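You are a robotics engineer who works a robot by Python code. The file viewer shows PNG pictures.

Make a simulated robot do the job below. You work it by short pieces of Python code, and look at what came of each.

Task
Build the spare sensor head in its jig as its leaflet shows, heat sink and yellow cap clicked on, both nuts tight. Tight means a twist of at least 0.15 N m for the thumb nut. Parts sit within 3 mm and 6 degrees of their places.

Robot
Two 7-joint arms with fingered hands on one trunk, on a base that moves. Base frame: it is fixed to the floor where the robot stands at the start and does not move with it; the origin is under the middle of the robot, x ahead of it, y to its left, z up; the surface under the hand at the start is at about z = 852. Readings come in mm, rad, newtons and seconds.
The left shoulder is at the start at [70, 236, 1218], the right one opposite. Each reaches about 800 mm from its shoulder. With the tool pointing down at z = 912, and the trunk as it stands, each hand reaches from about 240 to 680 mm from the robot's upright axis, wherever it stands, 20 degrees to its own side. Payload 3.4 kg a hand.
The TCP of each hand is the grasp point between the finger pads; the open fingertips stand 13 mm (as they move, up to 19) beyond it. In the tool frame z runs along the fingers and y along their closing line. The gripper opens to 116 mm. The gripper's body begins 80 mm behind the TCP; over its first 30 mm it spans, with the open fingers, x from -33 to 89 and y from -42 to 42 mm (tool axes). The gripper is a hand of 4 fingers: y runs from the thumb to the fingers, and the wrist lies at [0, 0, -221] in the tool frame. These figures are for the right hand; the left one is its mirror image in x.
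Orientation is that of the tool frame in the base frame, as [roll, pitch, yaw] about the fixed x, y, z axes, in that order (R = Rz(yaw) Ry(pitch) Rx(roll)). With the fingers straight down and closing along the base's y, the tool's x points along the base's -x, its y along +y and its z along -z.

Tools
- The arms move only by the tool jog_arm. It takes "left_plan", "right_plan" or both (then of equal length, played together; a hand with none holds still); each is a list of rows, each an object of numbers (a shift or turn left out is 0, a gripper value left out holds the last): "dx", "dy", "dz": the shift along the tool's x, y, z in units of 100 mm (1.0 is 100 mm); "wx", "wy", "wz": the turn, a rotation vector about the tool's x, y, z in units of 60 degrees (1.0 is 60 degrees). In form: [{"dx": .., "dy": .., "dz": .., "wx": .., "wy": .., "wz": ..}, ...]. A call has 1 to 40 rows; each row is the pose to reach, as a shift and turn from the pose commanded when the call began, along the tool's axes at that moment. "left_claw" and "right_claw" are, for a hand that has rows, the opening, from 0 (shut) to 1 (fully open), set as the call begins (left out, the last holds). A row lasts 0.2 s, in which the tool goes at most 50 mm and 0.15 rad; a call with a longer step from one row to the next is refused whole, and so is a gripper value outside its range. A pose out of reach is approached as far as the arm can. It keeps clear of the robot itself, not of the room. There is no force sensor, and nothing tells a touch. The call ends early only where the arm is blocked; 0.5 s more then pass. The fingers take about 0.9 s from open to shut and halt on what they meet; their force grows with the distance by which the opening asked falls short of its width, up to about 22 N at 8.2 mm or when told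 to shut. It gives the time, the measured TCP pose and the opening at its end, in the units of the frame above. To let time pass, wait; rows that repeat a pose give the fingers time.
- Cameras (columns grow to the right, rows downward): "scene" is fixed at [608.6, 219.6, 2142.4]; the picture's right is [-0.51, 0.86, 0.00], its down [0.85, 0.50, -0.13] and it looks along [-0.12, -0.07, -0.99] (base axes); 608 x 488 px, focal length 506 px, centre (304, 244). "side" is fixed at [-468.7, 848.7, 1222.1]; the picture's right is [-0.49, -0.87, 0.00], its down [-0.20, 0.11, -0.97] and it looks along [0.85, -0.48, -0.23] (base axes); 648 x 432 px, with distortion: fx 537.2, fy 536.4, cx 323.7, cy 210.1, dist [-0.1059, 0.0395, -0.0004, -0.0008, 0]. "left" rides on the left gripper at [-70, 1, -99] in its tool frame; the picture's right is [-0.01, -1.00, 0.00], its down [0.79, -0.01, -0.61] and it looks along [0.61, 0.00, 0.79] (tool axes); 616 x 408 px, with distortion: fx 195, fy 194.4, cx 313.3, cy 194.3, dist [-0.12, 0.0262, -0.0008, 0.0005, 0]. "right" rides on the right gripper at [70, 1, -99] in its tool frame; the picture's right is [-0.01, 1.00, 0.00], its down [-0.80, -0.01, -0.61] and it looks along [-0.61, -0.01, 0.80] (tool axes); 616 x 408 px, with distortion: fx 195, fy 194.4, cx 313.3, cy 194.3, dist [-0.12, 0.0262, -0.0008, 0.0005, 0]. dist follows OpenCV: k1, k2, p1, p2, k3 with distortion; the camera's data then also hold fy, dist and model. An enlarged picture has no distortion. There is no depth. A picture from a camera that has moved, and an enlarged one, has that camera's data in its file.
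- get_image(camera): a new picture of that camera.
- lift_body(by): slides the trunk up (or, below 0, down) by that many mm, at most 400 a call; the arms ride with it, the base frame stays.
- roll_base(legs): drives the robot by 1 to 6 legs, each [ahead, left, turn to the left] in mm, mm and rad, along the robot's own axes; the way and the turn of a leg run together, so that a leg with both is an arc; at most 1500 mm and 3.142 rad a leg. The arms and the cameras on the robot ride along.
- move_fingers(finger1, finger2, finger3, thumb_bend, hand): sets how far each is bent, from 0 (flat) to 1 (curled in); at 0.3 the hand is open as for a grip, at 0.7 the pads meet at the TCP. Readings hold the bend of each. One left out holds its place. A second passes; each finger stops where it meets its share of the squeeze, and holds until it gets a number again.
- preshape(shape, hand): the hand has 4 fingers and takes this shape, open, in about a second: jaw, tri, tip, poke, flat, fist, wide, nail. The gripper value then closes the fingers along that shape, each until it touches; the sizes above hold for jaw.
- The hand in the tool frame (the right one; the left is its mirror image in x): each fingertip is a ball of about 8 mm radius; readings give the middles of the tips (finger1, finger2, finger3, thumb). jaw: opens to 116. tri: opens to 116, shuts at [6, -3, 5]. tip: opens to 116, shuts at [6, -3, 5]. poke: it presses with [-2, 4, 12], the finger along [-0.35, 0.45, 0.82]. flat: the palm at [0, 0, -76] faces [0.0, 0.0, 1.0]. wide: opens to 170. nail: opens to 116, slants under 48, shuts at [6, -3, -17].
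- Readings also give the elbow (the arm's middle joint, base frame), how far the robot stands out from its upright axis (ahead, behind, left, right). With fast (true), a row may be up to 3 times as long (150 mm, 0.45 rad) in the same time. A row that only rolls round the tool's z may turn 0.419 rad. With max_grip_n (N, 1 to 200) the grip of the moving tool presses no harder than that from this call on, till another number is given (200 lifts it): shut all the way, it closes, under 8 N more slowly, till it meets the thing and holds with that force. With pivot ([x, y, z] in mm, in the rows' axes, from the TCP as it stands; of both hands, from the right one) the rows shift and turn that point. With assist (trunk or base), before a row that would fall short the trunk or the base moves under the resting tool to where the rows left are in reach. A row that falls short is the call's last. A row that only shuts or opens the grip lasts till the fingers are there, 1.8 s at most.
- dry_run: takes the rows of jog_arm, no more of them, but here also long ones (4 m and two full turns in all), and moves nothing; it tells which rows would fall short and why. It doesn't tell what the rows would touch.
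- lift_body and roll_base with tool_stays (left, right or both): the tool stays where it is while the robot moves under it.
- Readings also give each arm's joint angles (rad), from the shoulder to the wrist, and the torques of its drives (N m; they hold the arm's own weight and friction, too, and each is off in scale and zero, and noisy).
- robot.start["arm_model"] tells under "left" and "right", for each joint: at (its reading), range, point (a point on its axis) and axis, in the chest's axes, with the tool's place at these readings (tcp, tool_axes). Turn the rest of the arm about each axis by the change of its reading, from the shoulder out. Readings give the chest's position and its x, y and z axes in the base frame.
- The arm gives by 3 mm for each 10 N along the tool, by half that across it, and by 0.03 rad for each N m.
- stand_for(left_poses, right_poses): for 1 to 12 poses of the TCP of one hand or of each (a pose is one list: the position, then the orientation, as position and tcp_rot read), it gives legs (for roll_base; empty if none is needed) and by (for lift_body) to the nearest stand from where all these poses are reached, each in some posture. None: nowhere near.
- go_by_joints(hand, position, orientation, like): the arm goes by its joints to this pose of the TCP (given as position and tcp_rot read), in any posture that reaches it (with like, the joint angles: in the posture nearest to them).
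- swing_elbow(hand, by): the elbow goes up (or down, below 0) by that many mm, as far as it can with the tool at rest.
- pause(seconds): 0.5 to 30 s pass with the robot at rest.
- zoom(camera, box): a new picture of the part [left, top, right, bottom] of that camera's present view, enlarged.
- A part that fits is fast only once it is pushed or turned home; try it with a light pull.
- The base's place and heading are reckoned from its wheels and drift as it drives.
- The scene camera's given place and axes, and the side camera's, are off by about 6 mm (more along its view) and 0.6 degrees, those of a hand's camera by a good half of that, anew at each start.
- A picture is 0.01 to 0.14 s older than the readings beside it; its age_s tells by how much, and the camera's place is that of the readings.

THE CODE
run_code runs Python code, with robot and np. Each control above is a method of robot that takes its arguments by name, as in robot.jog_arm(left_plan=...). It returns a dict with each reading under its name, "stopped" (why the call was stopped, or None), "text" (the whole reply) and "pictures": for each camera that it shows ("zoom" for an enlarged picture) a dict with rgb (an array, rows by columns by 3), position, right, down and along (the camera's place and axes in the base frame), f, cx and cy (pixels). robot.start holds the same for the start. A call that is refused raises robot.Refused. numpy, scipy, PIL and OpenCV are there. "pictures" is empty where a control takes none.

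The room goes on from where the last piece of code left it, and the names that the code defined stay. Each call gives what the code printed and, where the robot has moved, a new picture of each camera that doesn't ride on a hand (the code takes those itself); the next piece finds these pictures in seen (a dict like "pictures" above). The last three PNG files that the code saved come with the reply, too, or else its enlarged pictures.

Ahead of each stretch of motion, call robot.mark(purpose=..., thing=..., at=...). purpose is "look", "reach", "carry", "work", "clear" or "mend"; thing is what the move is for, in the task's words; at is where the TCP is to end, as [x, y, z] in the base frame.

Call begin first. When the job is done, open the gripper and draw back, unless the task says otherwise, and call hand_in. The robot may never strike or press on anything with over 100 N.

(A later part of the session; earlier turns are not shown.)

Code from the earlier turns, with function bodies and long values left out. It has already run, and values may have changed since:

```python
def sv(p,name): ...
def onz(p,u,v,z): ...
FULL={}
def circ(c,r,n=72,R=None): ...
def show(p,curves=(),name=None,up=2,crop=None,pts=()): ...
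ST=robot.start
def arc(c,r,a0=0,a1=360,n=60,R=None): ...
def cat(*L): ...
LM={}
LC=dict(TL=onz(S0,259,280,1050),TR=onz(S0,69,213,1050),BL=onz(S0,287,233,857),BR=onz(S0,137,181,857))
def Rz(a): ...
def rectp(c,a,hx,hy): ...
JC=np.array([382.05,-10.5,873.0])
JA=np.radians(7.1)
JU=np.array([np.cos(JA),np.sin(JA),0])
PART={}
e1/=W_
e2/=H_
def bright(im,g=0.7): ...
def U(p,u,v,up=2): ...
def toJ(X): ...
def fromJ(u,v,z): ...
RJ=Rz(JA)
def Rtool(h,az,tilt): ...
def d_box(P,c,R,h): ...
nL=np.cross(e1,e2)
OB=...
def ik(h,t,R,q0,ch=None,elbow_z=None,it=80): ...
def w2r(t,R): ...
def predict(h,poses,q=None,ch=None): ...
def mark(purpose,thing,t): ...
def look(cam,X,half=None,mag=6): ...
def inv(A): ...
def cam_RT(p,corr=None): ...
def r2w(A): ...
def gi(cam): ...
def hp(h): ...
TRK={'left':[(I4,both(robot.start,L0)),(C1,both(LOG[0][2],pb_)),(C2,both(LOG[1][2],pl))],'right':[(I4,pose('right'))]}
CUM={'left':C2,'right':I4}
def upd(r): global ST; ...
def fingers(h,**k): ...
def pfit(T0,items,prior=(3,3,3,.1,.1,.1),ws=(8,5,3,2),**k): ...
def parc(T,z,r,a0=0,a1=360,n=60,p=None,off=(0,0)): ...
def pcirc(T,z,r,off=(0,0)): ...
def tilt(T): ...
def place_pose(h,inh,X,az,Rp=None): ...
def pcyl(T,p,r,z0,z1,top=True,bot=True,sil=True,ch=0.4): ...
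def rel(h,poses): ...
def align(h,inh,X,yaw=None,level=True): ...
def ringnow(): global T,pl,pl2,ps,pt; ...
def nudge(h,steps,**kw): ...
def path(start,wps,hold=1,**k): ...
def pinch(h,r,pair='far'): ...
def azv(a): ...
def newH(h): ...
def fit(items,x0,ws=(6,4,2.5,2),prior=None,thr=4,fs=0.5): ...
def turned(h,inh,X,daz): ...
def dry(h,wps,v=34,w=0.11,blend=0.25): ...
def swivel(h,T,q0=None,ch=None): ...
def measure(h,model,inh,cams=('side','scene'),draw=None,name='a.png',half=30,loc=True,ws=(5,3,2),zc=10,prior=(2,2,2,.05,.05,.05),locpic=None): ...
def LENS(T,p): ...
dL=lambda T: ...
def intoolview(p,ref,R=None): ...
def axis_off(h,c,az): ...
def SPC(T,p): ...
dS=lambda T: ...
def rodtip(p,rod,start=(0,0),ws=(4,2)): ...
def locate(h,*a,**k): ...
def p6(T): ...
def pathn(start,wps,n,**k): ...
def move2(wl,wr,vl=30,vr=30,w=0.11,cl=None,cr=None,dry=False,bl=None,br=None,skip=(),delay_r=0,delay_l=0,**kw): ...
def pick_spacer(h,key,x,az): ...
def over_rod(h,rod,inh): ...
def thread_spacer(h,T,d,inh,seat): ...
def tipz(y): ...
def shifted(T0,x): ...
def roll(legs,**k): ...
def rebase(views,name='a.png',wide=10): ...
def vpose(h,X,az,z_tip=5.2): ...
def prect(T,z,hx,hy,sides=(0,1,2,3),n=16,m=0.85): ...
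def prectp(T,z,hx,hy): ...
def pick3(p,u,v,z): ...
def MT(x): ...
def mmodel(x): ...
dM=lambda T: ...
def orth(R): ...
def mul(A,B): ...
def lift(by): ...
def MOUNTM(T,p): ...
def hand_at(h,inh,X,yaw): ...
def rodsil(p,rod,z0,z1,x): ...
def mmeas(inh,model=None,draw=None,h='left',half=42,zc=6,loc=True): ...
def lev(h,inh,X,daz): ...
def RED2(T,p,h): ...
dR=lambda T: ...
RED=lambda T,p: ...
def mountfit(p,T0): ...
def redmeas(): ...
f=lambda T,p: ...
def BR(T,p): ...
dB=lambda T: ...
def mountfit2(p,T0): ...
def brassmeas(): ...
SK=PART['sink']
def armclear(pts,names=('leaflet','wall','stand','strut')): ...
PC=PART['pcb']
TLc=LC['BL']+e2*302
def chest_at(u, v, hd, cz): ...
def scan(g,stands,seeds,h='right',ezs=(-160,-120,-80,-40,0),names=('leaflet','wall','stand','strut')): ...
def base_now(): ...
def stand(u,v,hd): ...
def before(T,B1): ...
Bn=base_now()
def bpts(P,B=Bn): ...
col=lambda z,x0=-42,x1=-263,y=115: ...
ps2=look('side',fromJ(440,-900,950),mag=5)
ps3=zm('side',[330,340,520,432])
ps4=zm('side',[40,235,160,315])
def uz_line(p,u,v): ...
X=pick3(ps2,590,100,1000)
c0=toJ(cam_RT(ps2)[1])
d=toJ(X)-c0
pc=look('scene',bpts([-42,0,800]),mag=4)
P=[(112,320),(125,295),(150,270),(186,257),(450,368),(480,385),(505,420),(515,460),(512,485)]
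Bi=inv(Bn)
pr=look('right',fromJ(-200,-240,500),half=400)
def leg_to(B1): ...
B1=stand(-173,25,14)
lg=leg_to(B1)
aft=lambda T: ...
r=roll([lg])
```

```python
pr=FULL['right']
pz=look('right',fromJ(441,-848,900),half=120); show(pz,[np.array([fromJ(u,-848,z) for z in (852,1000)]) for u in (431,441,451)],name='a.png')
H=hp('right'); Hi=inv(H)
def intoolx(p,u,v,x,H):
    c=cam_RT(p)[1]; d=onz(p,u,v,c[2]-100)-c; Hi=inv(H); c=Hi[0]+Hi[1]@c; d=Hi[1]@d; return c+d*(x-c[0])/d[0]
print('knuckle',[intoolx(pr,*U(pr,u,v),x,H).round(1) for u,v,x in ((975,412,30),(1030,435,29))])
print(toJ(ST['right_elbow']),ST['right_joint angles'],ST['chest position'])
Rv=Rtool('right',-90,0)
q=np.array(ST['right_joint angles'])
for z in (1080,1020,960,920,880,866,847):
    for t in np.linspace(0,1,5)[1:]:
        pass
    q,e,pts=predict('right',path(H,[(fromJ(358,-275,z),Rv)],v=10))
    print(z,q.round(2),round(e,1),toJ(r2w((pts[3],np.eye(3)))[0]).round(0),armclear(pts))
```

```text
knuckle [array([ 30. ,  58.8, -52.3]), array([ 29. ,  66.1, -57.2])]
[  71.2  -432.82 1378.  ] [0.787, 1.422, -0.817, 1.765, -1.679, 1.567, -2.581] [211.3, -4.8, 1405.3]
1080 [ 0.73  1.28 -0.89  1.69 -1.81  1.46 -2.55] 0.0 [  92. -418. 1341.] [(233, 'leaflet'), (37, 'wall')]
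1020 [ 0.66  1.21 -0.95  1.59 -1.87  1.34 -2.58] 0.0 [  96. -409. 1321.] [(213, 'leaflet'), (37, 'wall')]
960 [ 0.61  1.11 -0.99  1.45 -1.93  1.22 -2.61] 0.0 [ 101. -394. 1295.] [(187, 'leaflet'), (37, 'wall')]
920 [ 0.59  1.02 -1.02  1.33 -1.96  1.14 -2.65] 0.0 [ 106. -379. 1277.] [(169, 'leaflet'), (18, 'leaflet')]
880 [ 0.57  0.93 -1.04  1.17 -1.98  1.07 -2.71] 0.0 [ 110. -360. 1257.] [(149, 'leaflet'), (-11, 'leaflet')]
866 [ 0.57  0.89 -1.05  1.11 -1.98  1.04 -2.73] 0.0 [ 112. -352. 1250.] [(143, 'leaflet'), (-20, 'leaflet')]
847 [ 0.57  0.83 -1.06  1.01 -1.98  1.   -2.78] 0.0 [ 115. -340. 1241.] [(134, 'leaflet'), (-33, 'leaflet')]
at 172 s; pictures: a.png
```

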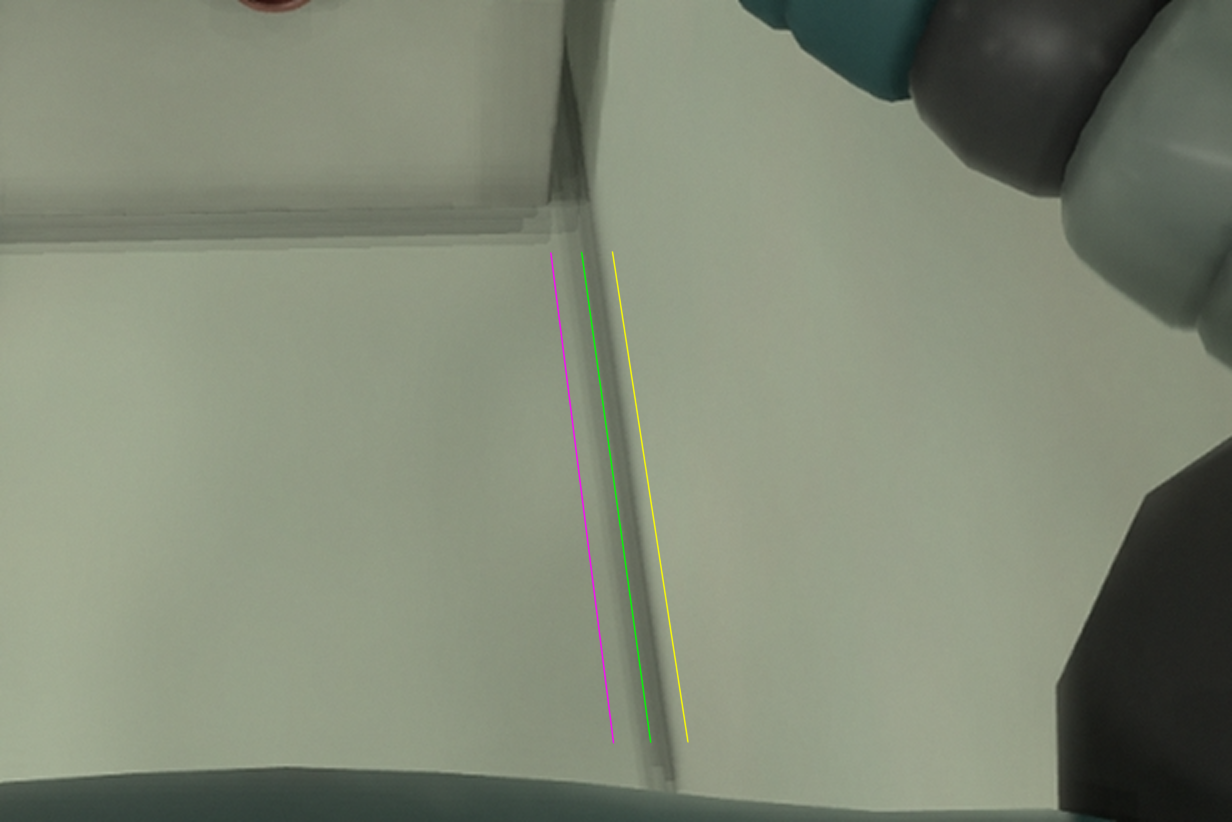

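```python
OB['wall']=lambda P:442-(P-JC)@JU
OB['leaflet']=lambda P:d_box(P,LC['BL']+e1*210+e2*149.5+nL*0,np.stack([e1,e2,nL],1),np.array([212,150.5,4]))
q0=np.array(ST['right_joint angles']); H=hp('right')
_,_,pts=ik('right',*w2r(*H),q0); ez0=pts[3][2]
for up in (60,100,130,150,170):
    q1,e,pts=ik('right',*w2r(*H),q0,elbow_z=ez0+up,it=200)
    out=[]
    for z in (866,847):
        q,e2,p2=predict('right',path(H,[(fromJ(363,-273,z),Rv)],v=10),q=q1); out.append((q.round(2).tolist(),round(e2,1),toJ(r2w((p2[3],np.eye(3)))[0]).round(0).tolist(),armclear(p2,('leaflet',))[1]))
    print(up,q1.round(2),round(e,1),round(pts[3][2]-ez0)); print('   ',out[0]); print('   ',out[1])
```

```text
Traceback (most recent call last):
  File "code140", line 9, in <module>
    q,e2,p2=predict('right',path(H,[(fromJ(363,-273,z),Rv)],v=10),q=q1); out.append((q.round(2).tolist(),round(e2,1),toJ(r2w((p2[3],np.eye(3)))[0]).round(0).tolist(),armclear(p2,('leaflet',))[1]))
                                                                                                                                                                      ~~~~~~~~^^^^^^^^^^^^^^^^^
  File "code127", line 11, in armclear
    out.append(min((round(float(OB[k](L).min()-r)),k) for k in names))
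               ~~~^^^^^^^^^^^^^^^^^^^^^^^^^^^^^^^^^^^^^^^^^^^^^^^^^^^
  File "code127", line 11, in <genexpr>
    out.append(min((round(float(OB[k](L).min()-r)),k) for k in names))
                                ~~~~~^^^
  File "code140", line 2, in <lambda>
    OB['leaflet']=lambda P:d_box(P,LC['BL']+e1*210+e2*149.5+nL*0,np.stack([e1,e2,nL],1),np.array([212,150.5,4]))
                                                                 ~~~~~~~~^^^^^^^^^^^^^^
ValueError: all input arrays must have the same shape
at 172 s; pictures: none, as the robot has not moved
```

```python
e2=(TLc-LC['BL'])/302
LEAFC=LC['BL']+e1*210+e2*149.5; LEAFR=np.stack([e1,e2,nL],1).copy()
OB['leaflet']=lambda P:d_box(P,LEAFC,LEAFR,np.array([212,150.5,4]))
def elbow_try(h,ups,goals,q0=None):
    q0=np.array(ST[h+'_joint angles']); H=hp(h); _,_,pts=ik(h,*w2r(*H),q0); ez0=pts[3][2]
    for up in ups:
        q1=q0
        for s in np.linspace(0,1,8)[1:]: q1,e,pts=ik(h,*w2r(*H),q1,elbow_z=ez0+up*s,it=100)
        print(up,q1.round(2),round(e,1),round(pts[3][2]-ez0))
        for g in goals:
            q,er,p2=predict(h,path(H,[g],v=10),q=q1); print('    ',q.round(2).tolist(),round(er,1),toJ(r2w((p2[3],np.eye(3)))[0]).round(0).tolist(),armclear(p2,('leaflet',))[1])
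elbow_try('right',(60,100,130,150,170),[(fromJ(363,-273,z),Rv) for z in (866,847)])
```

```text
60 [ 2.27  1.38 -2.45  1.75 -1.49  1.36 -2.57] 0.0 59
     [1.3, 0.8, -2.36, 1.08, -1.18, 0.62, -2.74] 0.0 [183.0, -321.0, 1329.0] (18, 'leaflet')
     [1.21, 0.75, -2.33, 0.98, -1.13, 0.61, -2.8] 0.0 [182.0, -310.0, 1311.0] (7, 'leaflet')
100 [ 2.95  1.45 -2.55  1.99 -1.48  1.4  -2.54] 271.7 74
     [1.3, 0.79, -2.38, 1.08, -1.16, 0.61, -2.75] 0.1 [184.0, -320.0, 1330.0] (18, 'leaflet')
     [1.22, 0.75, -2.34, 0.98, -1.12, 0.6, -2.8] 0.1 [182.0, -309.0, 1311.0] (7, 'leaflet')
130 [ 2.95  1.29 -2.55  2.09 -1.34  1.24 -2.55] 330.8 116
     [1.3, 0.79, -2.38, 1.08, -1.16, 0.61, -2.75] 0.1 [184.0, -320.0, 1330.0] (18, 'leaflet')
     [1.22, 0.75, -2.34, 0.98, -1.12, 0.6, -2.8] 0.1 [182.0, -309.0, 1311.0] (7, 'leaflet')
150 [ 2.95  1.22 -2.55  2.16 -1.27  1.15 -2.57] 361.4 135
     [1.3, 0.79, -2.38, 1.08, -1.16, 0.61, -2.75] 0.1 [184.0, -320.0, 1330.0] (18, 'leaflet')
     [1.22, 0.75, -2.34, 0.98, -1.12, 0.6, -2.8] 0.1 [182.0, -309.0, 1311.0] (7, 'leaflet')
170 [ 2.95  1.14 -2.55  2.24 -1.2   1.06 -2.61] 391.5 153
     [1.3, 0.79, -2.38, 1.08, -1.16, 0.61, -2.75] 0.1 [184.0, -320.0, 1330.0] (18, 'leaflet')
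     [1.22, 0.75, -2.34, 0.98, -1.12, 0.6, -2.8] 0.1 [182.0, -309.0, 1311.0] (7, 'leaflet')
at 172 s; pictures: none, as the robot has not moved
```

```python
p=look('left',SK[:3],half=40)
xK=fit([(p,lambda x:arc([x[0],x[1],870.3],x[2]))],[SK[0],SK[1],13.6],ws=(14,8,4,2),prior=[5,5,.3]); print(xK,fit.info,SK)
Rs=Rtool('left',110,0); gK=(np.r_[xK[:2],864.5]-Rs@np.array([19,0,6.5]),Rs)
wl=[(gK[0]+[0,0,22],Rs)]; wr=[(fromJ(358,-275,945),Rv)]
move2(wl,wr,vl=22,vr=28,dry=True,bl=[.575]*4,br=[.41]*4,skip=('table',))
mark('reach','circuit board',fromJ(363,-273,866))
move2(wl,wr,vl=22,vr=28,cr=0.72)
print(ST['right_fingertips'],ST['right_bend'])
elbow_try('right',(60,80,90,100,110),[(fromJ(364,-273,z),Rv) for z in (847,)])
pr=look('right',PC[:3],half=55); show(pr,[rectp([*PC[:3]],PC[3],PC[4],PC[5])],name='a.png')
pl=look('left',SK[:3],half=45); show(pl,[circ([*xK[:2],870.3],13.6)],name='b.png');
```

```text
[572.07 387.37  13.54] [(59, 60, 0.14)] [573.8  387.43 870.66  13.61 852.07]
L clear [(12.4, 'sink', 7, [19.0, 26.0, 5.0]), (21.7, 'tube', 5, [19.0, 26.0, 5.0]), (22.1, 'o4', 7, [19.0, 26.0, 5.0])]
R clear [(4.6, 'strut', 6, [19.0, -56.0, -43.0]), (17.4, 'wall', 10, [19.0, 56.0, -43.0]), (21.1, 'leaflet', 4, [-19.0, -56.0, -43.0])]
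12 hands apart 462 every row is in reach
left fingertips at the last pose, as now bent (base frame): [[613.0, 366.0, 888.0], [595.0, 399.0, 889.0], [548.0, 376.0, 889.0], [564.0, 342.0, 888.0]]
right fingertips at the last pose, as now bent (base frame): [[795.0, -217.0, 961.0], [800.0, -254.0, 962.0], [746.0, -261.0, 962.0], [741.0, -223.0, 961.0]]
left [ 0.49  0.44 -0.73  1.23 -2.5   1.39 -2.58] 0.0 elbow [ -48.  398. 1190.]
right [ 0.6   1.08 -1.01  1.41 -1.94  1.19 -2.63] 0.0 elbow [ 103. -389. 1289.]
left 12 rows t=174.8 at [242.52 354.87 892.18] err [-1.87  1.17 -0.82] mm [-0.07  0.1   0.01] deg grip 37.4 elbow [ -48.  406. 1197.] chest 1407.0 q [ 0.52  0.47 -0.81  1.23 -2.44  1.37 -2.55]
right 12 rows t=174.8 at [ 356.12 -276.44  945.61] err [-1.69 -1.66  0.61] mm [-0.22  0.02 -0.11] deg grip 81.3 elbow [  99. -387. 1296.] chest 1407.0 q [ 0.59  1.09 -1.    1.42 -1.94  1.19 -2.62]
[[18.7, 49.8, 4.4], [-18.6, 49.3, 3.7], [-19.3, -48.8, 4.2], [19.0, -49.7, 3.8]] [0.41, 0.42, 0.41, 0.42]
60 [ 1.23  1.12 -1.88  1.41 -1.65  0.94 -2.55] 0.0 59
     [0.99, 0.83, -1.86, 0.96, -1.49, 0.76, -2.74] 0.0 [159.0, -328.0, 1287.0] (-4, 'leaflet')
80 [ 1.43  1.07 -2.18  1.41 -1.52  0.84 -2.55] 0.0 79
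     [1.11, 0.79, -2.1, 0.96, -1.32, 0.68, -2.76] 0.0 [171.0, -320.0, 1299.0] (2, 'leaflet')
90 [ 1.52  1.03 -2.32  1.41 -1.45  0.79 -2.56] 0.0 89
     [1.15, 0.77, -2.2, 0.96, -1.23, 0.65, -2.78] 0.0 [176.0, -315.0, 1304.0] (5, 'leaflet')
100 [ 1.6   0.99 -2.45  1.41 -1.37  0.74 -2.57] 0.0 99
     [1.19, 0.75, -2.29, 0.96, -1.15, 0.62, -2.8] 0.0 [180.0, -311.0, 1309.0] (7, 'leaflet')
110 [ 1.67  0.94 -2.55  1.41 -1.29  0.68 -2.59] 16.7 109
     [1.22, 0.73, -2.36, 0.96, -1.08, 0.6, -2.82] 0.1 [184.0, -307.0, 1312.0] (8, 'leaflet')
at 175 s; pictures: scene, side, a.png, b.png
```

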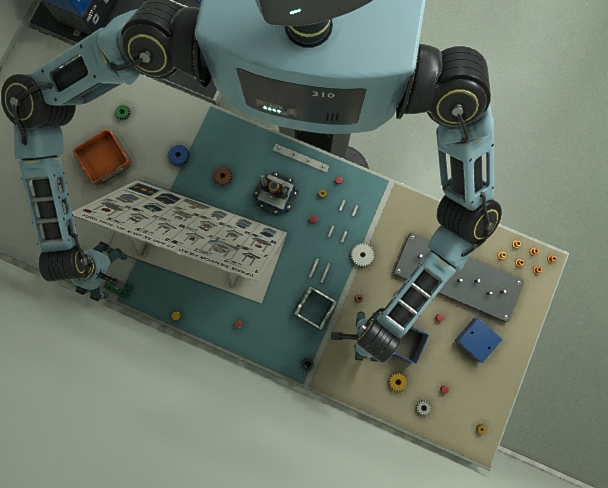

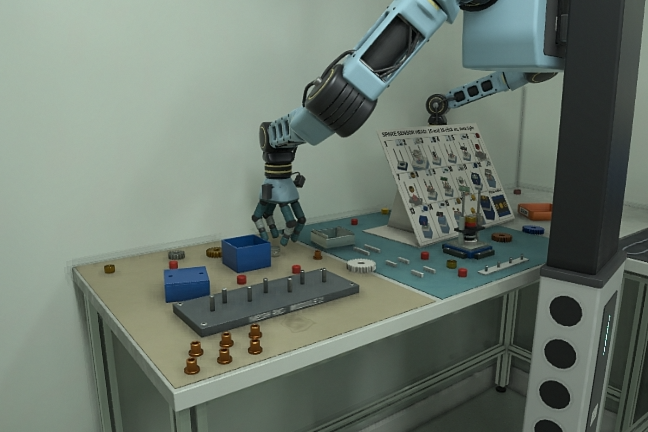

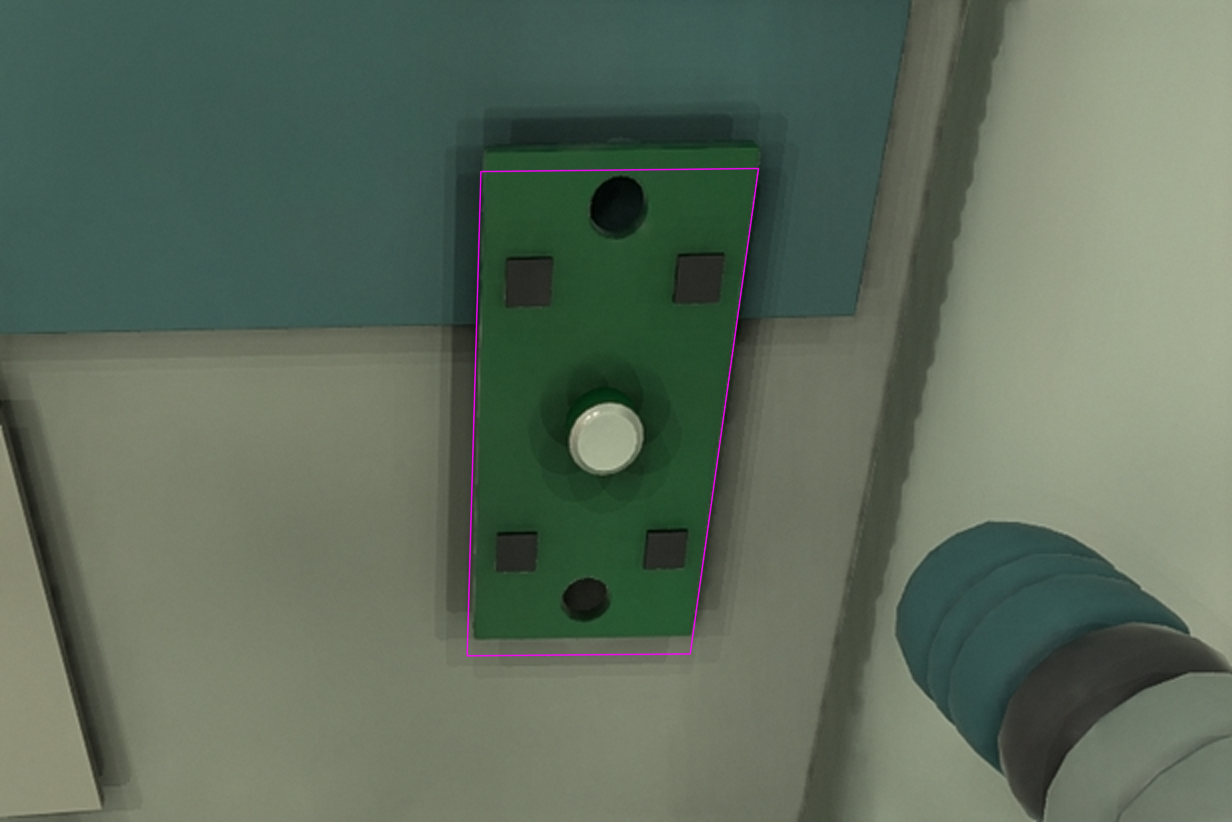

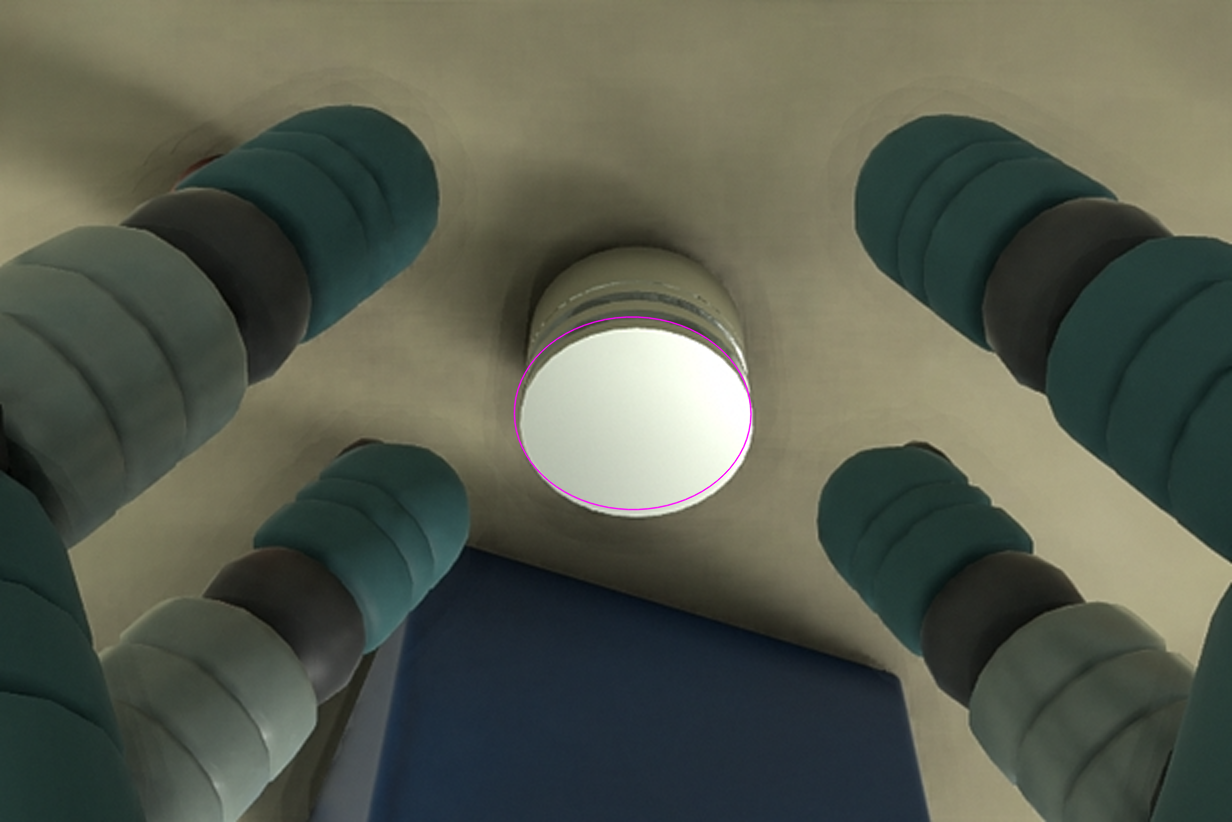

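```python
r=upd(robot.swing_elbow(hand='right',by=98)); print(r['stopped'],r['text'][-300:] if r['stopped'] else '',ST['time_s'],toJ(ST['right_elbow']),ST['right_joint angles'],ST['chest position'])
gi('right'); TRK['right']=[(CUM['right'],hp('right'))]; print(toJ(hp('right')[0]))
pr=look('right',PC[:3],half=48); pc=look('scene',PC[:3])
def pcbmodel(T,m,p,pin=True):
    t,hx,hy,rh,hp_,rp=m
    L=[prect(T,t,hx,hy,n=20),parc(T,t,rh,off=(0,27.5),n=24),parc(T,t,rh,off=(0,-27.5),n=24)]
    L+=[prect((T[0]+T[1]@[sx*CH[0],sy*CH[1],0],T[1]),t+CH[3],CH[2],CH[2],n=4) for sx in(1,-1) for sy in(1,-1)]
    if pin: L+=[parc(T,t+hp_,rp,110,250,20,p)]
    return cat(*L)
CH=[11.4,18.8,3.0,1.0]
show(pr,name='a.png'); print(toJ(pick3(pr,616,411,857)))
```

```text
None  176.6 [ 158.87 -363.22 1388.3 ] [1.557, 1.023, -2.382, 1.417, -1.424, 0.756, -2.562] [210.8, -4.2, 1408.4]
[ 356.42 -276.25  945.98]
[ 386.03 -269.2   857.  ]
at 177 s; pictures: scene, side, a.png
```

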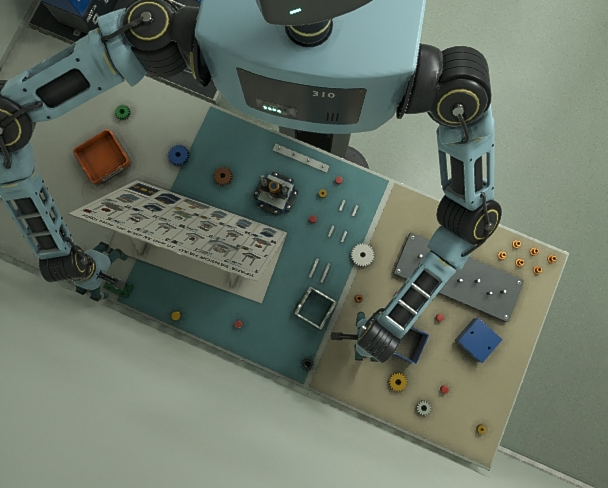

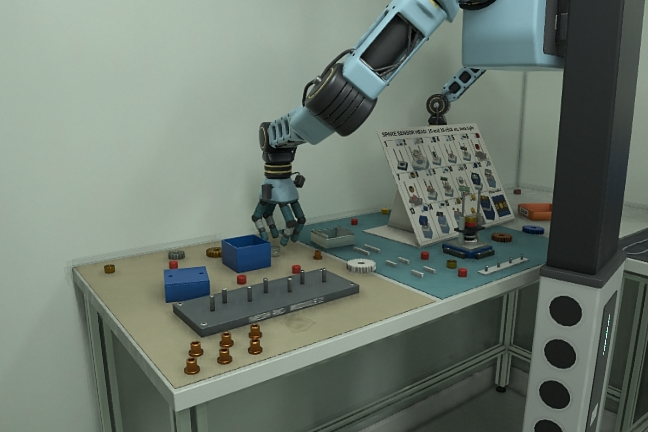

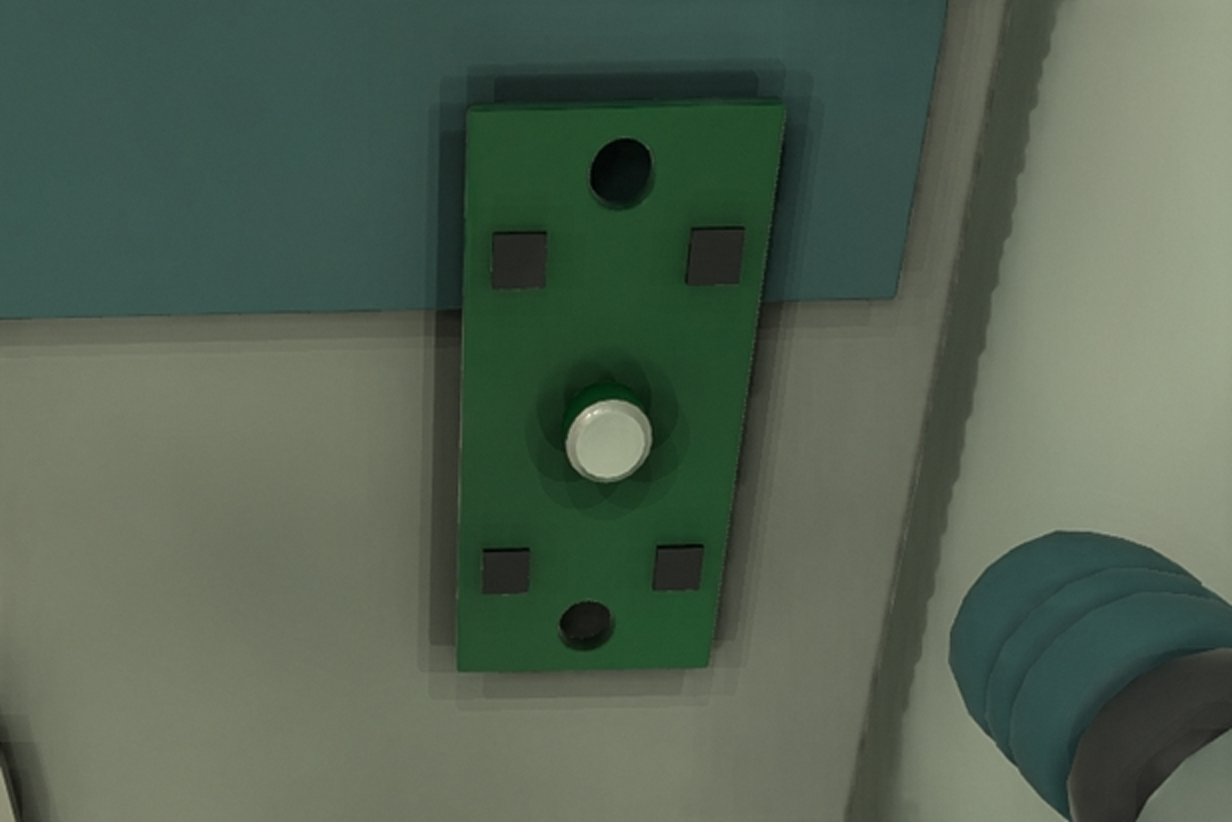

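```python
a=pick3(pr,622,173,856); b=pick3(pr,586,625,856); print(np.linalg.norm(a-b))
c=(a+b)/2; yv=a-b; yaw=np.arctan2(yv[1],yv[0])-np.pi/2
def pm_(x):
    T=(np.array(x[:3]),Rz(x[3])); t,hx,hy,rh,hpin,rp,cx,cy,cs=x[4:]
    L=[prect(T,t,hx,hy,n=20),prect(T,0,hx,hy,sides=(0,1,2,3),n=2,m=.1) if 0 else prect(T,t,hx,hy,n=2),parc(T,t,rh,off=(0,27.5),n=24),parc(T,t,rh,off=(0,-27.5),n=24)]
    L+=[prect((T[0]+T[1]@[sx*cx,sy*cy,0],T[1]),t+1,cs,cs,n=4) for sx in(1,-1) for sy in(1,-1)]
    L+=[parc(T,t+hpin-.8,rp,110,250,20,pr),parc(T,t,rp,-50,50,12,pr),parc(T,t+hpin,rp-.8,n=24),parc(T,0,rh,130,230,10,pr,off=(0,-27.5)),parc(T,0,rh,130,230,10,pr,off=(0,27.5))]
    return cat(*L)
x=fit([(pr,pm_)],[c[0],c[1],852,yaw,4,17,33.5,3.8,7,5,11.4,18.8,3],ws=(5,3,2),prior=[3,3,3,.05,1,1,1,.5,2,.5,1,1,.5],thr=2); print(x,fit.info,toJ(x[:3]),np.degrees(x[3]-JA))
PP=x[4:].copy(); TP=(x[:3].copy(),Rz(x[3]))
def PCB(T,p):
    t,hx,hy,rh,hpin,rp,cx,cy,cs=PP
    if p['cam']=='side': return cat(prect(T,t,hx,hy),prect(T,0,hx,hy,sides=(1,2)))
    L=[prect(T,t,hx,hy,n=20),parc(T,t,rh,off=(0,27.5),n=24),parc(T,t,rh,off=(0,-27.5),n=24),parc(T,t+hpin-.8,rp,110,250,20,p),parc(T,t+hpin,rp-.8,n=24)]
    return cat(*L,*[prect((T[0]+T[1]@[sx*cx,sy*cy,0],T[1]),t+1,cs,cs,n=4) for sx in(1,-1) for sy in(1,-1)])
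dP=lambda T:[prectp(T,PP[0],PP[1],PP[2]),prectp(T,0,PP[1],PP[2]),pcirc(T,PP[0],PP[3],(0,27.5)),pcirc(T,PP[0],PP[3],(0,-27.5)),pcirc(T,PP[0]+PP[4],PP[5]-.8),pcirc(T,PP[0],PP[5])]
show(pr,dP(TP),name='a.png',pts=fit.data[0][2]); print('table edge',toJ(pick3(pr,905,560,851.5)),toJ(pick3(pr,960,270,851.5)))
```

```text
53.98875726237705
[ 797.91 -232.66  848.62    0.12    3.63   17.26   34.13    3.65    6.55    5.53   11.12   18.99    3.12] [(240, 276, 0.42)] [ 385.22 -271.86  848.62] -0.12223586721950053
table edge [ 426.09 -291.18  851.5 ] [ 425.55 -255.4   851.5 ]
at 177 s; pictures: a.png
```

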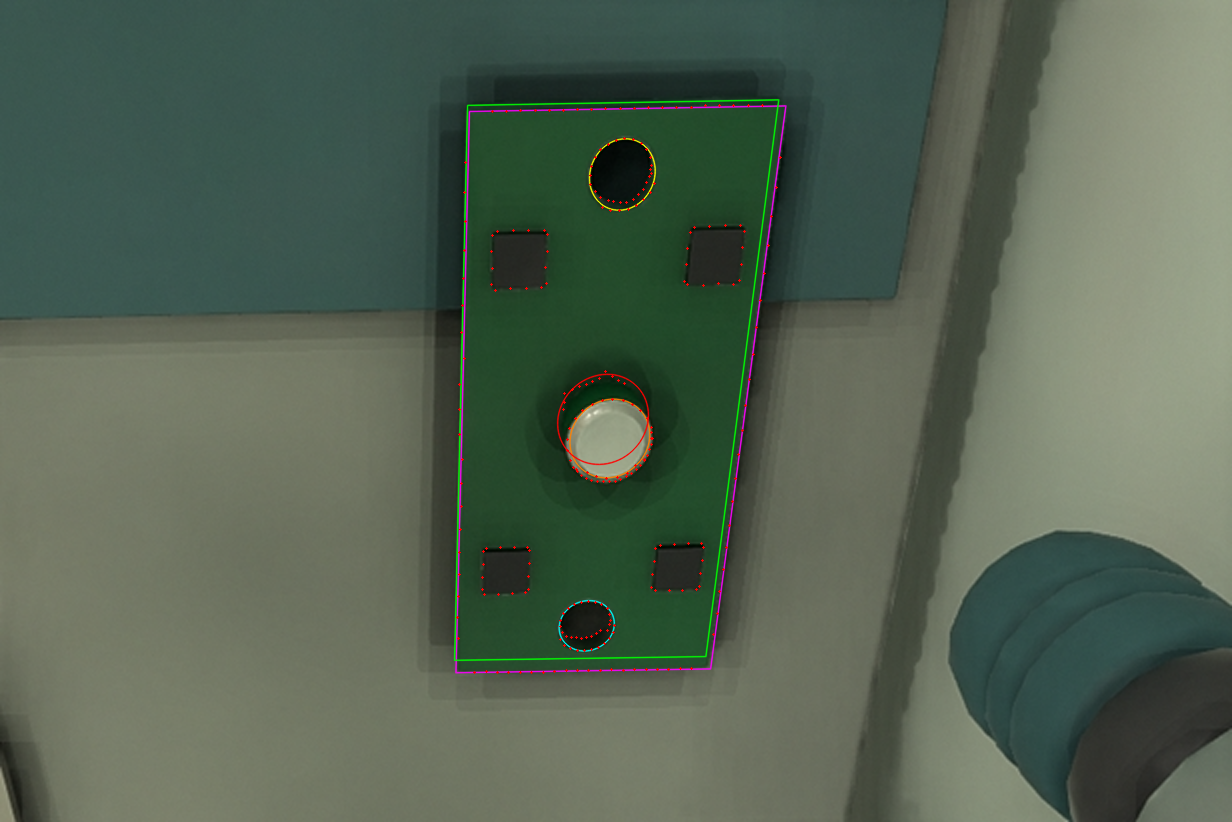

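```python
pl=look('left',SK[:3],half=45)
def SINK(T,p):
    if p['cam']=='side': return pcyl(T,p,KR,0,KH)
    return cat(parc(T,KH,KR,n=60),parc(T,0.2,KR,-60,60,24,p))
KR=13.5; KH=18.6
x=fit([(pl,lambda x:cat(arc([x[0],x[1],x[2]],x[3],n=60),parc((np.array([x[0],x[1],0]),np.eye(3)),851.7,x[3],-60,60,24,pl)))],[xK[0],xK[1]+1,870.3,13.5],ws=(10,6,3,2),prior=[5,5,1,.2]); print(x,fit.info)
show(pl,[circ(x[:3],x[3]),circ([*x[:2],851.7],x[3])],name='b.png',up=1); xK=x
gK=(np.r_[xK[:2],864.5]-Rs@np.array([19,0,6.5]),Rs)
gP=(fromJ(364,-272,868),Rv)
move2([gK],[gP],vl=8,vr=14,dry=True,bl=[.575]*4,br=[.41]*4,skip=('table','strut'))
move2([gK],[gP],vl=8,vr=14)
pr=look('right',TP[0],half=60)
TP=pfit(TP,[(pr,lambda T:PCB(T,pr))],prior=(3,3,3,.01,.01,.05),ws=(14,10,6,3,2),thr=2); I=mul(inv(hp('right')),TP); print(fit.info,toJ(TP[0]),'in tool',I[0],ST['right_fingertips'],ST['right_joint torques'])
show(pr,dP(TP),name='a.png')
ps=look('side',fromJ(260,-290,1130)); sv(bright(ps['rgb']),'c.png')
```

```text
[571.06 388.27 870.17  13.48] [(82, 84, 0.18)]
L clear [(2.5, 'sink', 3, [19.0, 26.0, 5.0]), (10.7, 'o4', 5, [-19.0, 31.0, -4.0]), (20.6, 'tube', 0, [19.0, 35.0, -12.0])]
R clear [(4.8, 'pcb', 7, [19.0, 50.0, 5.0]), (5.6, 'stand', 8, [-19.0, -50.0, 5.0]), (11.4, 'wall', 8, [19.0, 56.0, -43.0])]
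10 hands apart 459 every row is in reach
left fingertips at the last pose, as now bent (base frame): [[614.0, 365.0, 867.0], [595.0, 399.0, 868.0], [549.0, 375.0, 868.0], [565.0, 342.0, 867.0]]
right fingertips at the last pose, as now bent (base frame): [[825.0, -208.0, 864.0], [828.0, -246.0, 864.0], [731.0, -259.0, 865.0], [725.0, -221.0, 865.0]]
left [ 0.53  0.42 -0.82  1.12 -2.46  1.3  -2.58] 0.0 elbow [ -41.  396. 1196.]
right [ 1.25  0.82 -2.28  1.06 -1.24  0.65 -2.73] 0.0 elbow [ 179. -323. 1326.]
left 10 rows t=178.7 at [243.63 353.45 872.32] err [ 0.04 -0.45  0.83] mm [-0.16  0.13  0.01] deg grip 37.4 elbow [ -44.  401. 1194.] chest 1406.7 q [ 0.52  0.44 -0.82  1.16 -2.45  1.31 -2.57]
right 10 rows t=178.7 at [ 363.94 -271.34  866.75] err [-0.14  0.65 -1.25] mm [0.14 0.26 0.22] deg grip 81.3 elbow [ 166. -333. 1318.] chest 1406.7 q [ 1.17  0.87 -2.09  1.09 -1.4   0.72 -2.7 ]
[(219, 236, 0.44)] [ 385.61 -271.78  847.78] in tool [-0.58 21.75 18.88] [[18.7, 49.8, 4.4], [-18.6, 49.3, 3.7], [-19.3, -48.8, 4.2], [19.0, -49.7, 3.8]] [10.15, 3.63, 3.31, -0.53, -0.13, -0.08, -0.09]
at 179 s; pictures: scene, side, b.png, a.png, c.png
```

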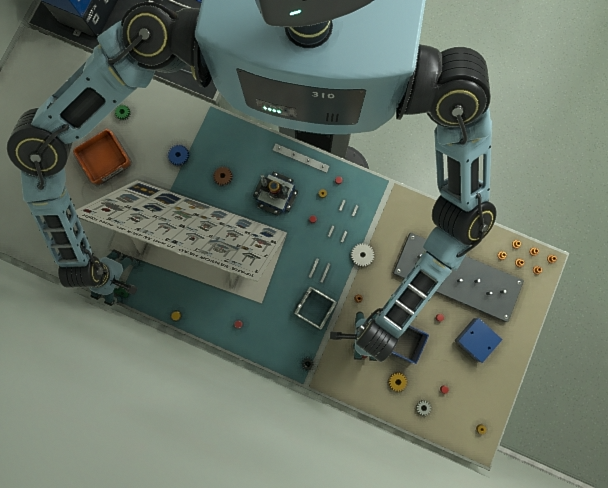

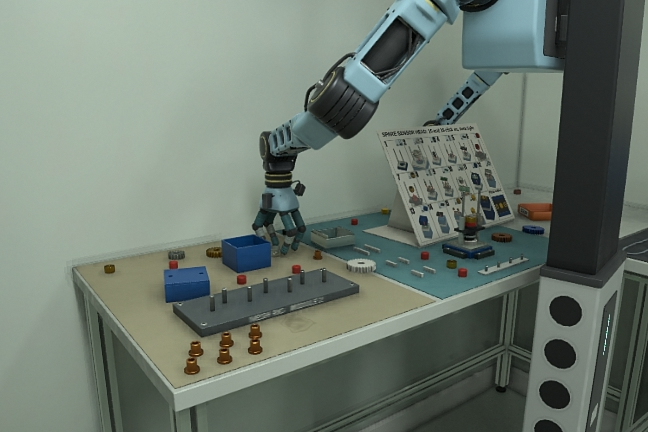

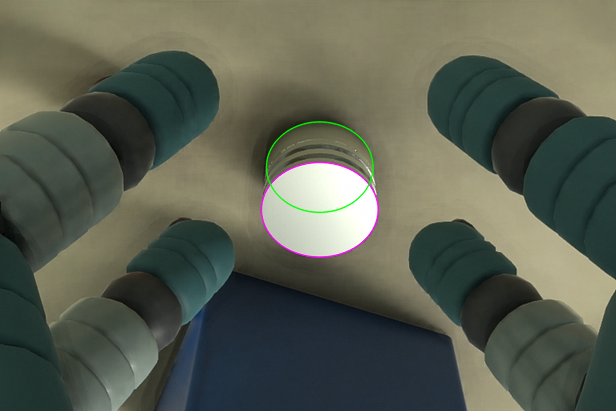

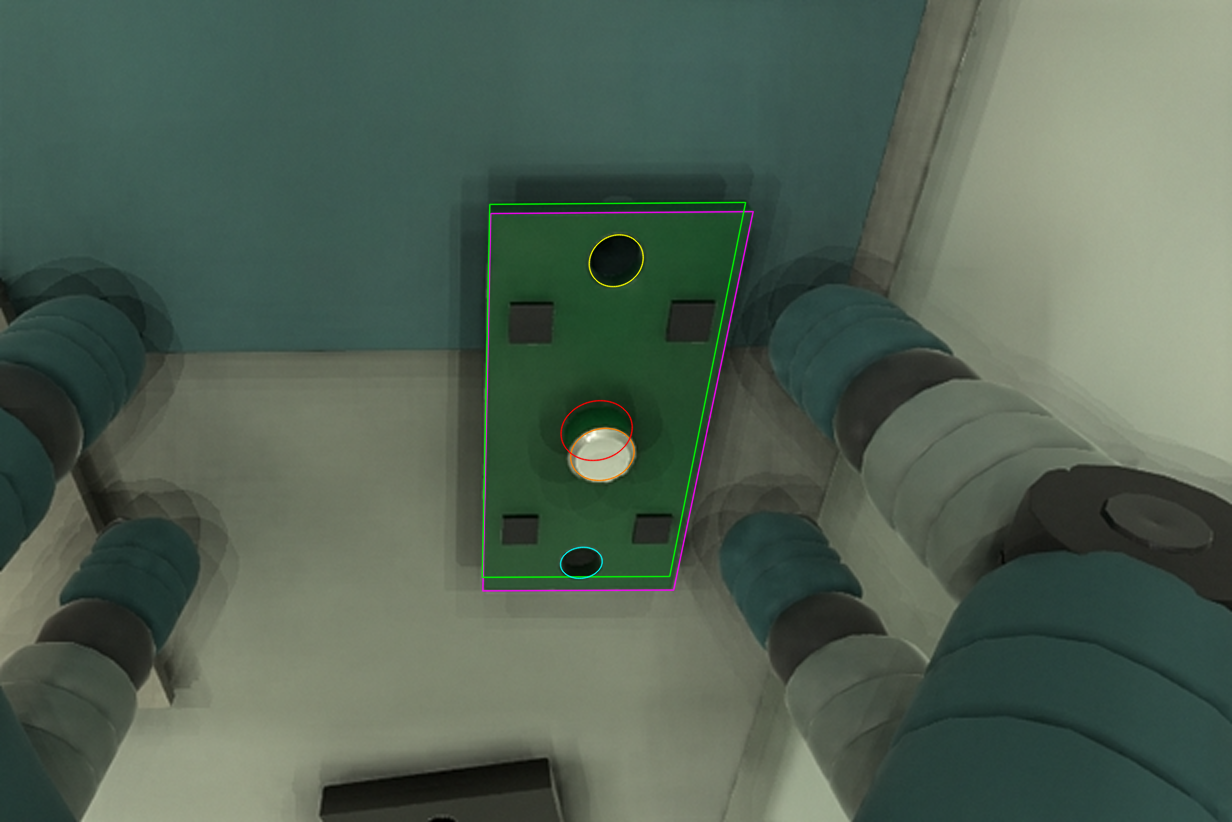

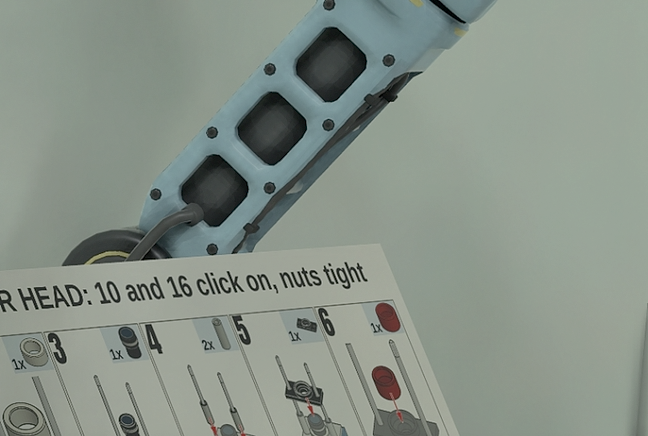

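```python
H=hp('right'); Hi=inv(H); zt=TP[0][2]
for (u,v) in ((172,705),(100,520),(5,285)):
    print([ (Hi[0]+Hi[1]@pick3(pr,u,v,zt+dz)).round(1) for dz in (0,3)])
pz=look('right',H[0]+H[1]@[-30,-55,18],half=25); show(pz,name='a.png')
q,e,pts=ik('right',*w2r(*H),ST['right_joint angles']); print(armclear(pts,('leaflet',)))
elbow_try('right',(0.1,15,22,28),[(fromJ(365,-272,z),Rv) for z in (862,843)])
pl=look('left',SK[:3],half=35)
x=fit([(pl,lambda x:cat(arc([x[0],x[1],x[2]],KR,n=60),parc((np.array([x[0],x[1],0]),np.eye(3)),x[2]-18.5,KR,-60,60,24,pl)))],xK[:3],ws=(10,6,3,2),prior=[5,5,1]); HL=hp('left'); print(x,fit.info,HL[1].T@(x-HL[0]),ST['left_fingertips'])
show(pl,[circ(x[:3],KR),circ([*x[:2],x[2]-18.5],KR)],name='b.png'); xK=x
```

```text
[array([-69.6, -60.3,  19. ]), array([-66. , -58.8,  16. ])]
[array([-20.3, -62.6,  19.2]), array([-18. , -61. ,  16.2])]
[array([ 22.7, -65.1,  19.3]), array([ 23.9, -63.4,  16.3])]
[(159, 'leaflet'), (14, 'leaflet')]
0.1 [ 1.15  0.86 -2.07  1.07 -1.4   0.73 -2.7 ] 0.0 -1
     [1.13, 0.85, -2.06, 1.04, -1.4, 0.72, -2.71] 0.0 [169.0, -332.0, 1309.0] (11, 'leaflet')
     [1.07, 0.79, -2.04, 0.94, -1.35, 0.7, -2.77] 0.0 [169.0, -319.0, 1293.0] (-1, 'leaflet')
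15 [ 1.28  0.8  -2.34  1.07 -1.19  0.63 -2.75] 0.0 14
     [1.26, 0.79, -2.33, 1.04, -1.18, 0.63, -2.75] 0.0 [183.0, -318.0, 1323.0] (17, 'leaflet')
     [1.18, 0.74, -2.29, 0.94, -1.14, 0.62, -2.81] 0.0 [181.0, -307.0, 1305.0] (5, 'leaflet')
22 [ 1.33  0.76 -2.47  1.07 -1.06  0.58 -2.79] 0.0 21
     [1.31, 0.74, -2.46, 1.04, -1.05, 0.58, -2.79] 0.0 [190.0, -309.0, 1330.0] (20, 'leaflet')
     [1.22, 0.7, -2.41, 0.94, -1.01, 0.58, -2.85] 0.0 [187.0, -300.0, 1310.0] (8, 'leaflet')
28 [ 1.38  0.72 -2.55  1.07 -0.94  0.54 -2.83] 18.2 27
     [1.34, 0.72, -2.54, 1.04, -0.96, 0.55, -2.83] 0.1 [194.0, -303.0, 1334.0] (21, 'leaflet')
     [1.25, 0.68, -2.49, 0.94, -0.92, 0.55, -2.88] 0.1 [191.0, -295.0, 1313.0] (10, 'leaflet')
[571.9  387.64 869.98] [(84, 84, 0.2)] [19.14  0.56  2.33] [[-18.6, 27.1, 4.5], [18.9, 26.8, 4.0], [19.3, -25.8, 3.6], [-17.9, -26.5, 5.5]]
at 179 s; pictures: a.png, b.png
```

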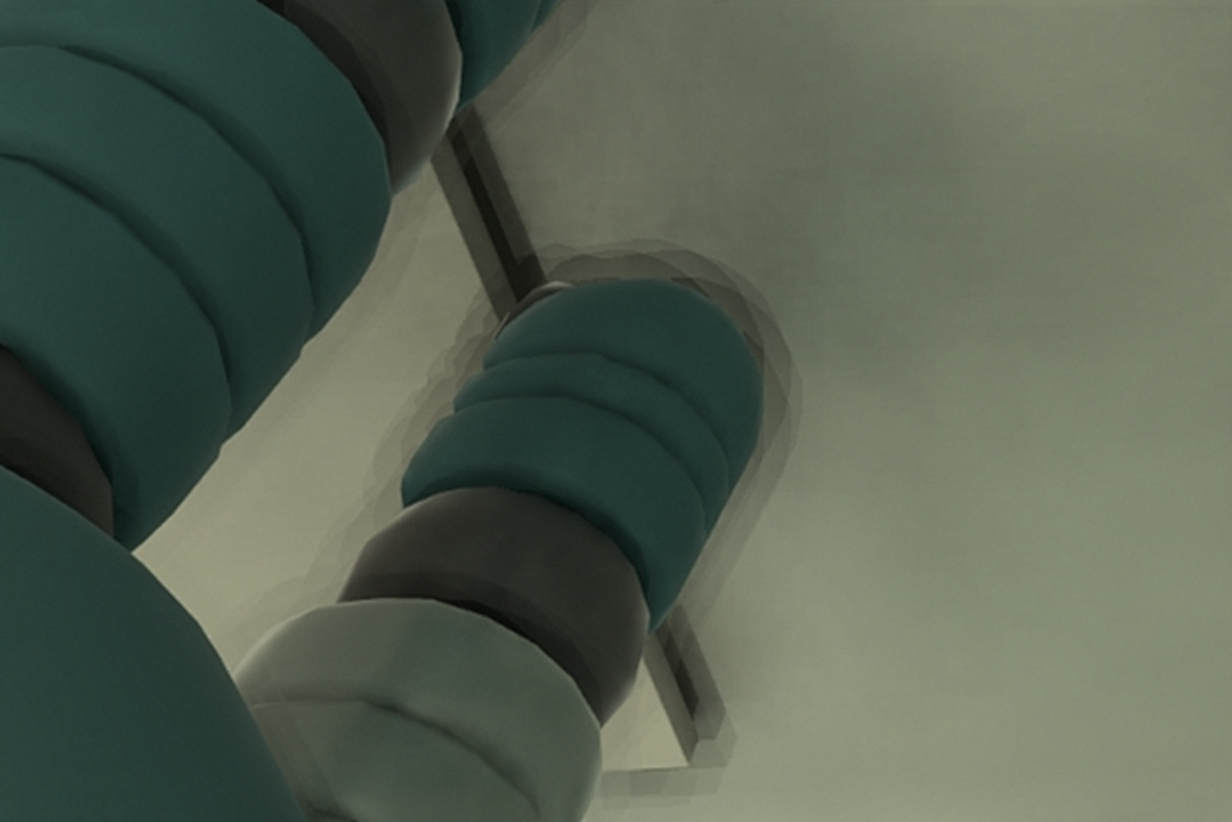

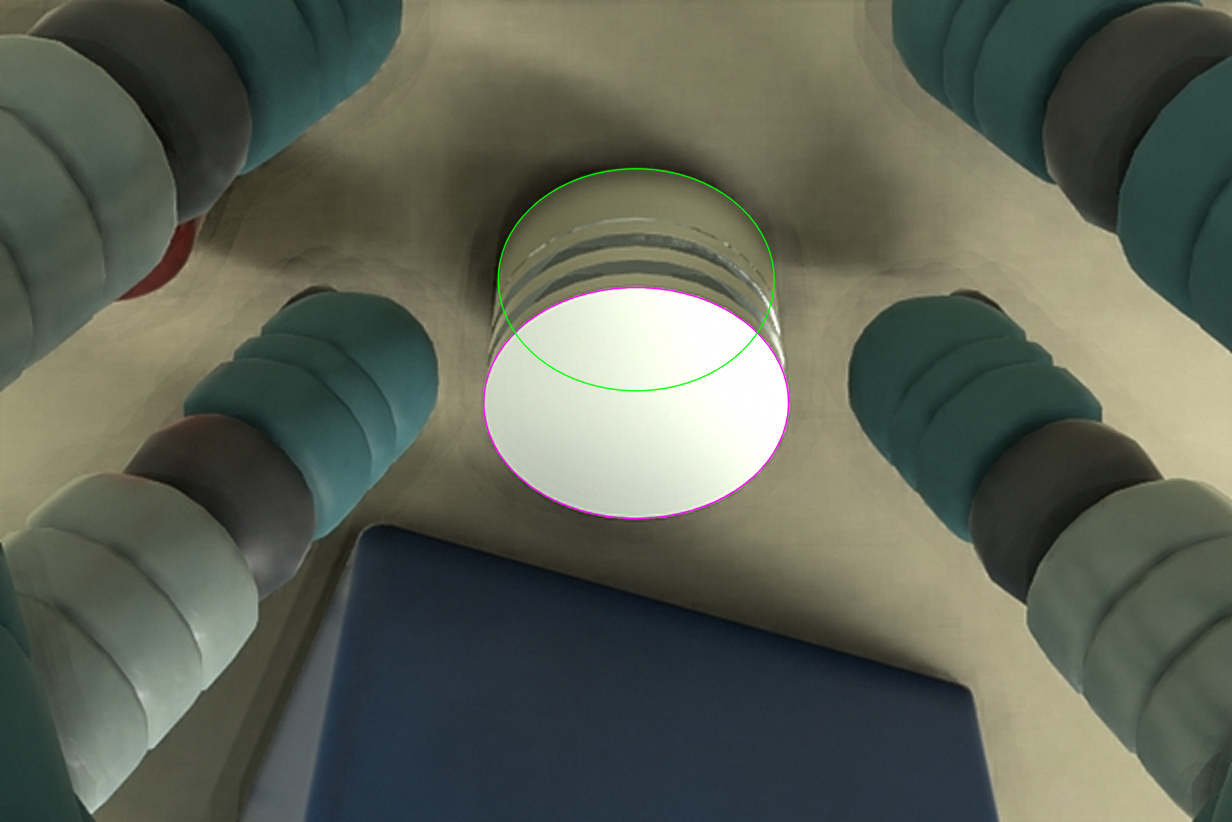

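```python
HL=hp('left'); HR=hp('right'); tq0=np.array(ST['right_joint torques'])
move2([(HL[0]+[0,0,-3],HL[1])],[(HR[0]+RJ@[0.8,-0.3,-3.8],HR[1])],vl=3,vr=3)
pr=look('right',TP[0],half=60)
TP=pfit(TP,[(pr,lambda T:PCB(T,pr))],prior=(3,3,3,.01,.01,.05),ws=(10,6,3,2),thr=2); I=mul(inv(hp('right')),TP); print(fit.info,toJ(TP[0]),'in tool',I[0],ST['right_fingertips'],tq0,ST['right_joint torques'])
show(pr,dP(TP),name='a.png')
mark('reach','heat sink',hp('left')[0])
fingers('left',finger2=0.7,finger3=0.7)
pl=look('left',SK[:3],half=35)
x=fit([(pl,lambda x:cat(arc([x[0],x[1],x[2]],KR,n=60),parc((np.array([x[0],x[1],0]),np.eye(3)),x[2]-18.5,KR,-60,60,24,pl)))],xK[:3],ws=(10,6,3,2),prior=[5,5,1]); HL=hp('left'); print(x,fit.info,HL[1].T@(x-HL[0]),ST['left_joint torques'])
show(pl,[circ(x[:3],KR),circ([*x[:2],x[2]-18.5],KR)],name='b.png',up=1); KH=18.5; INHK=mul(inv(HL),(x-[0,0,KH],np.eye(3)))
```

```text
left 4 rows t=179.5 at [243.71 352.84 869.47] err [ 0.21 -0.78  0.57] mm [ 0.17 -0.27  0.04] deg grip 37.4 elbow [ -46.  396. 1191.] chest 1406.7 q [ 0.52  0.43 -0.82  1.15 -2.46  1.3  -2.57]
right 4 rows t=179.5 at [ 364.39 -271.06  863.57] err [-0.38  0.73  0.14] mm [0.04 0.06 0.16] deg grip 81.3 elbow [ 167. -329. 1316.] chest 1406.7 q [ 1.15  0.86 -2.08  1.06 -1.39  0.72 -2.72]
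[(218, 236, 0.48)] [ 384.7  -270.88  849.41] in tool [ 0.04 20.36 14.09] [[18.7, 49.8, 4.4], [-18.6, 49.3, 3.7], [-19.3, -48.8, 4.2], [19.0, -49.7, 3.8]] [10.15  3.63  3.31 -0.53 -0.13 -0.08 -0.09] [10.09, 3.67, 3.33, -0.79, -0.04, -0.1, -0.09]
t 180.5 bend [0.57, 0.61, 0.62, 0.57] tips [[-18.6, 27.1, 4.5], [19.3, 19.9, 6.9], [19.4, -19.4, 7.0], [-17.9, -26.5, 5.5]] w 38.2
[571.21 387.45 870.41] [(84, 84, 0.17)] [19.73  0.14 -0.71] [9.59, 2.12, 2.89, 3.42, 0.03, 0.0, -0.04]
at 181 s; pictures: scene, side, a.png, b.png
```

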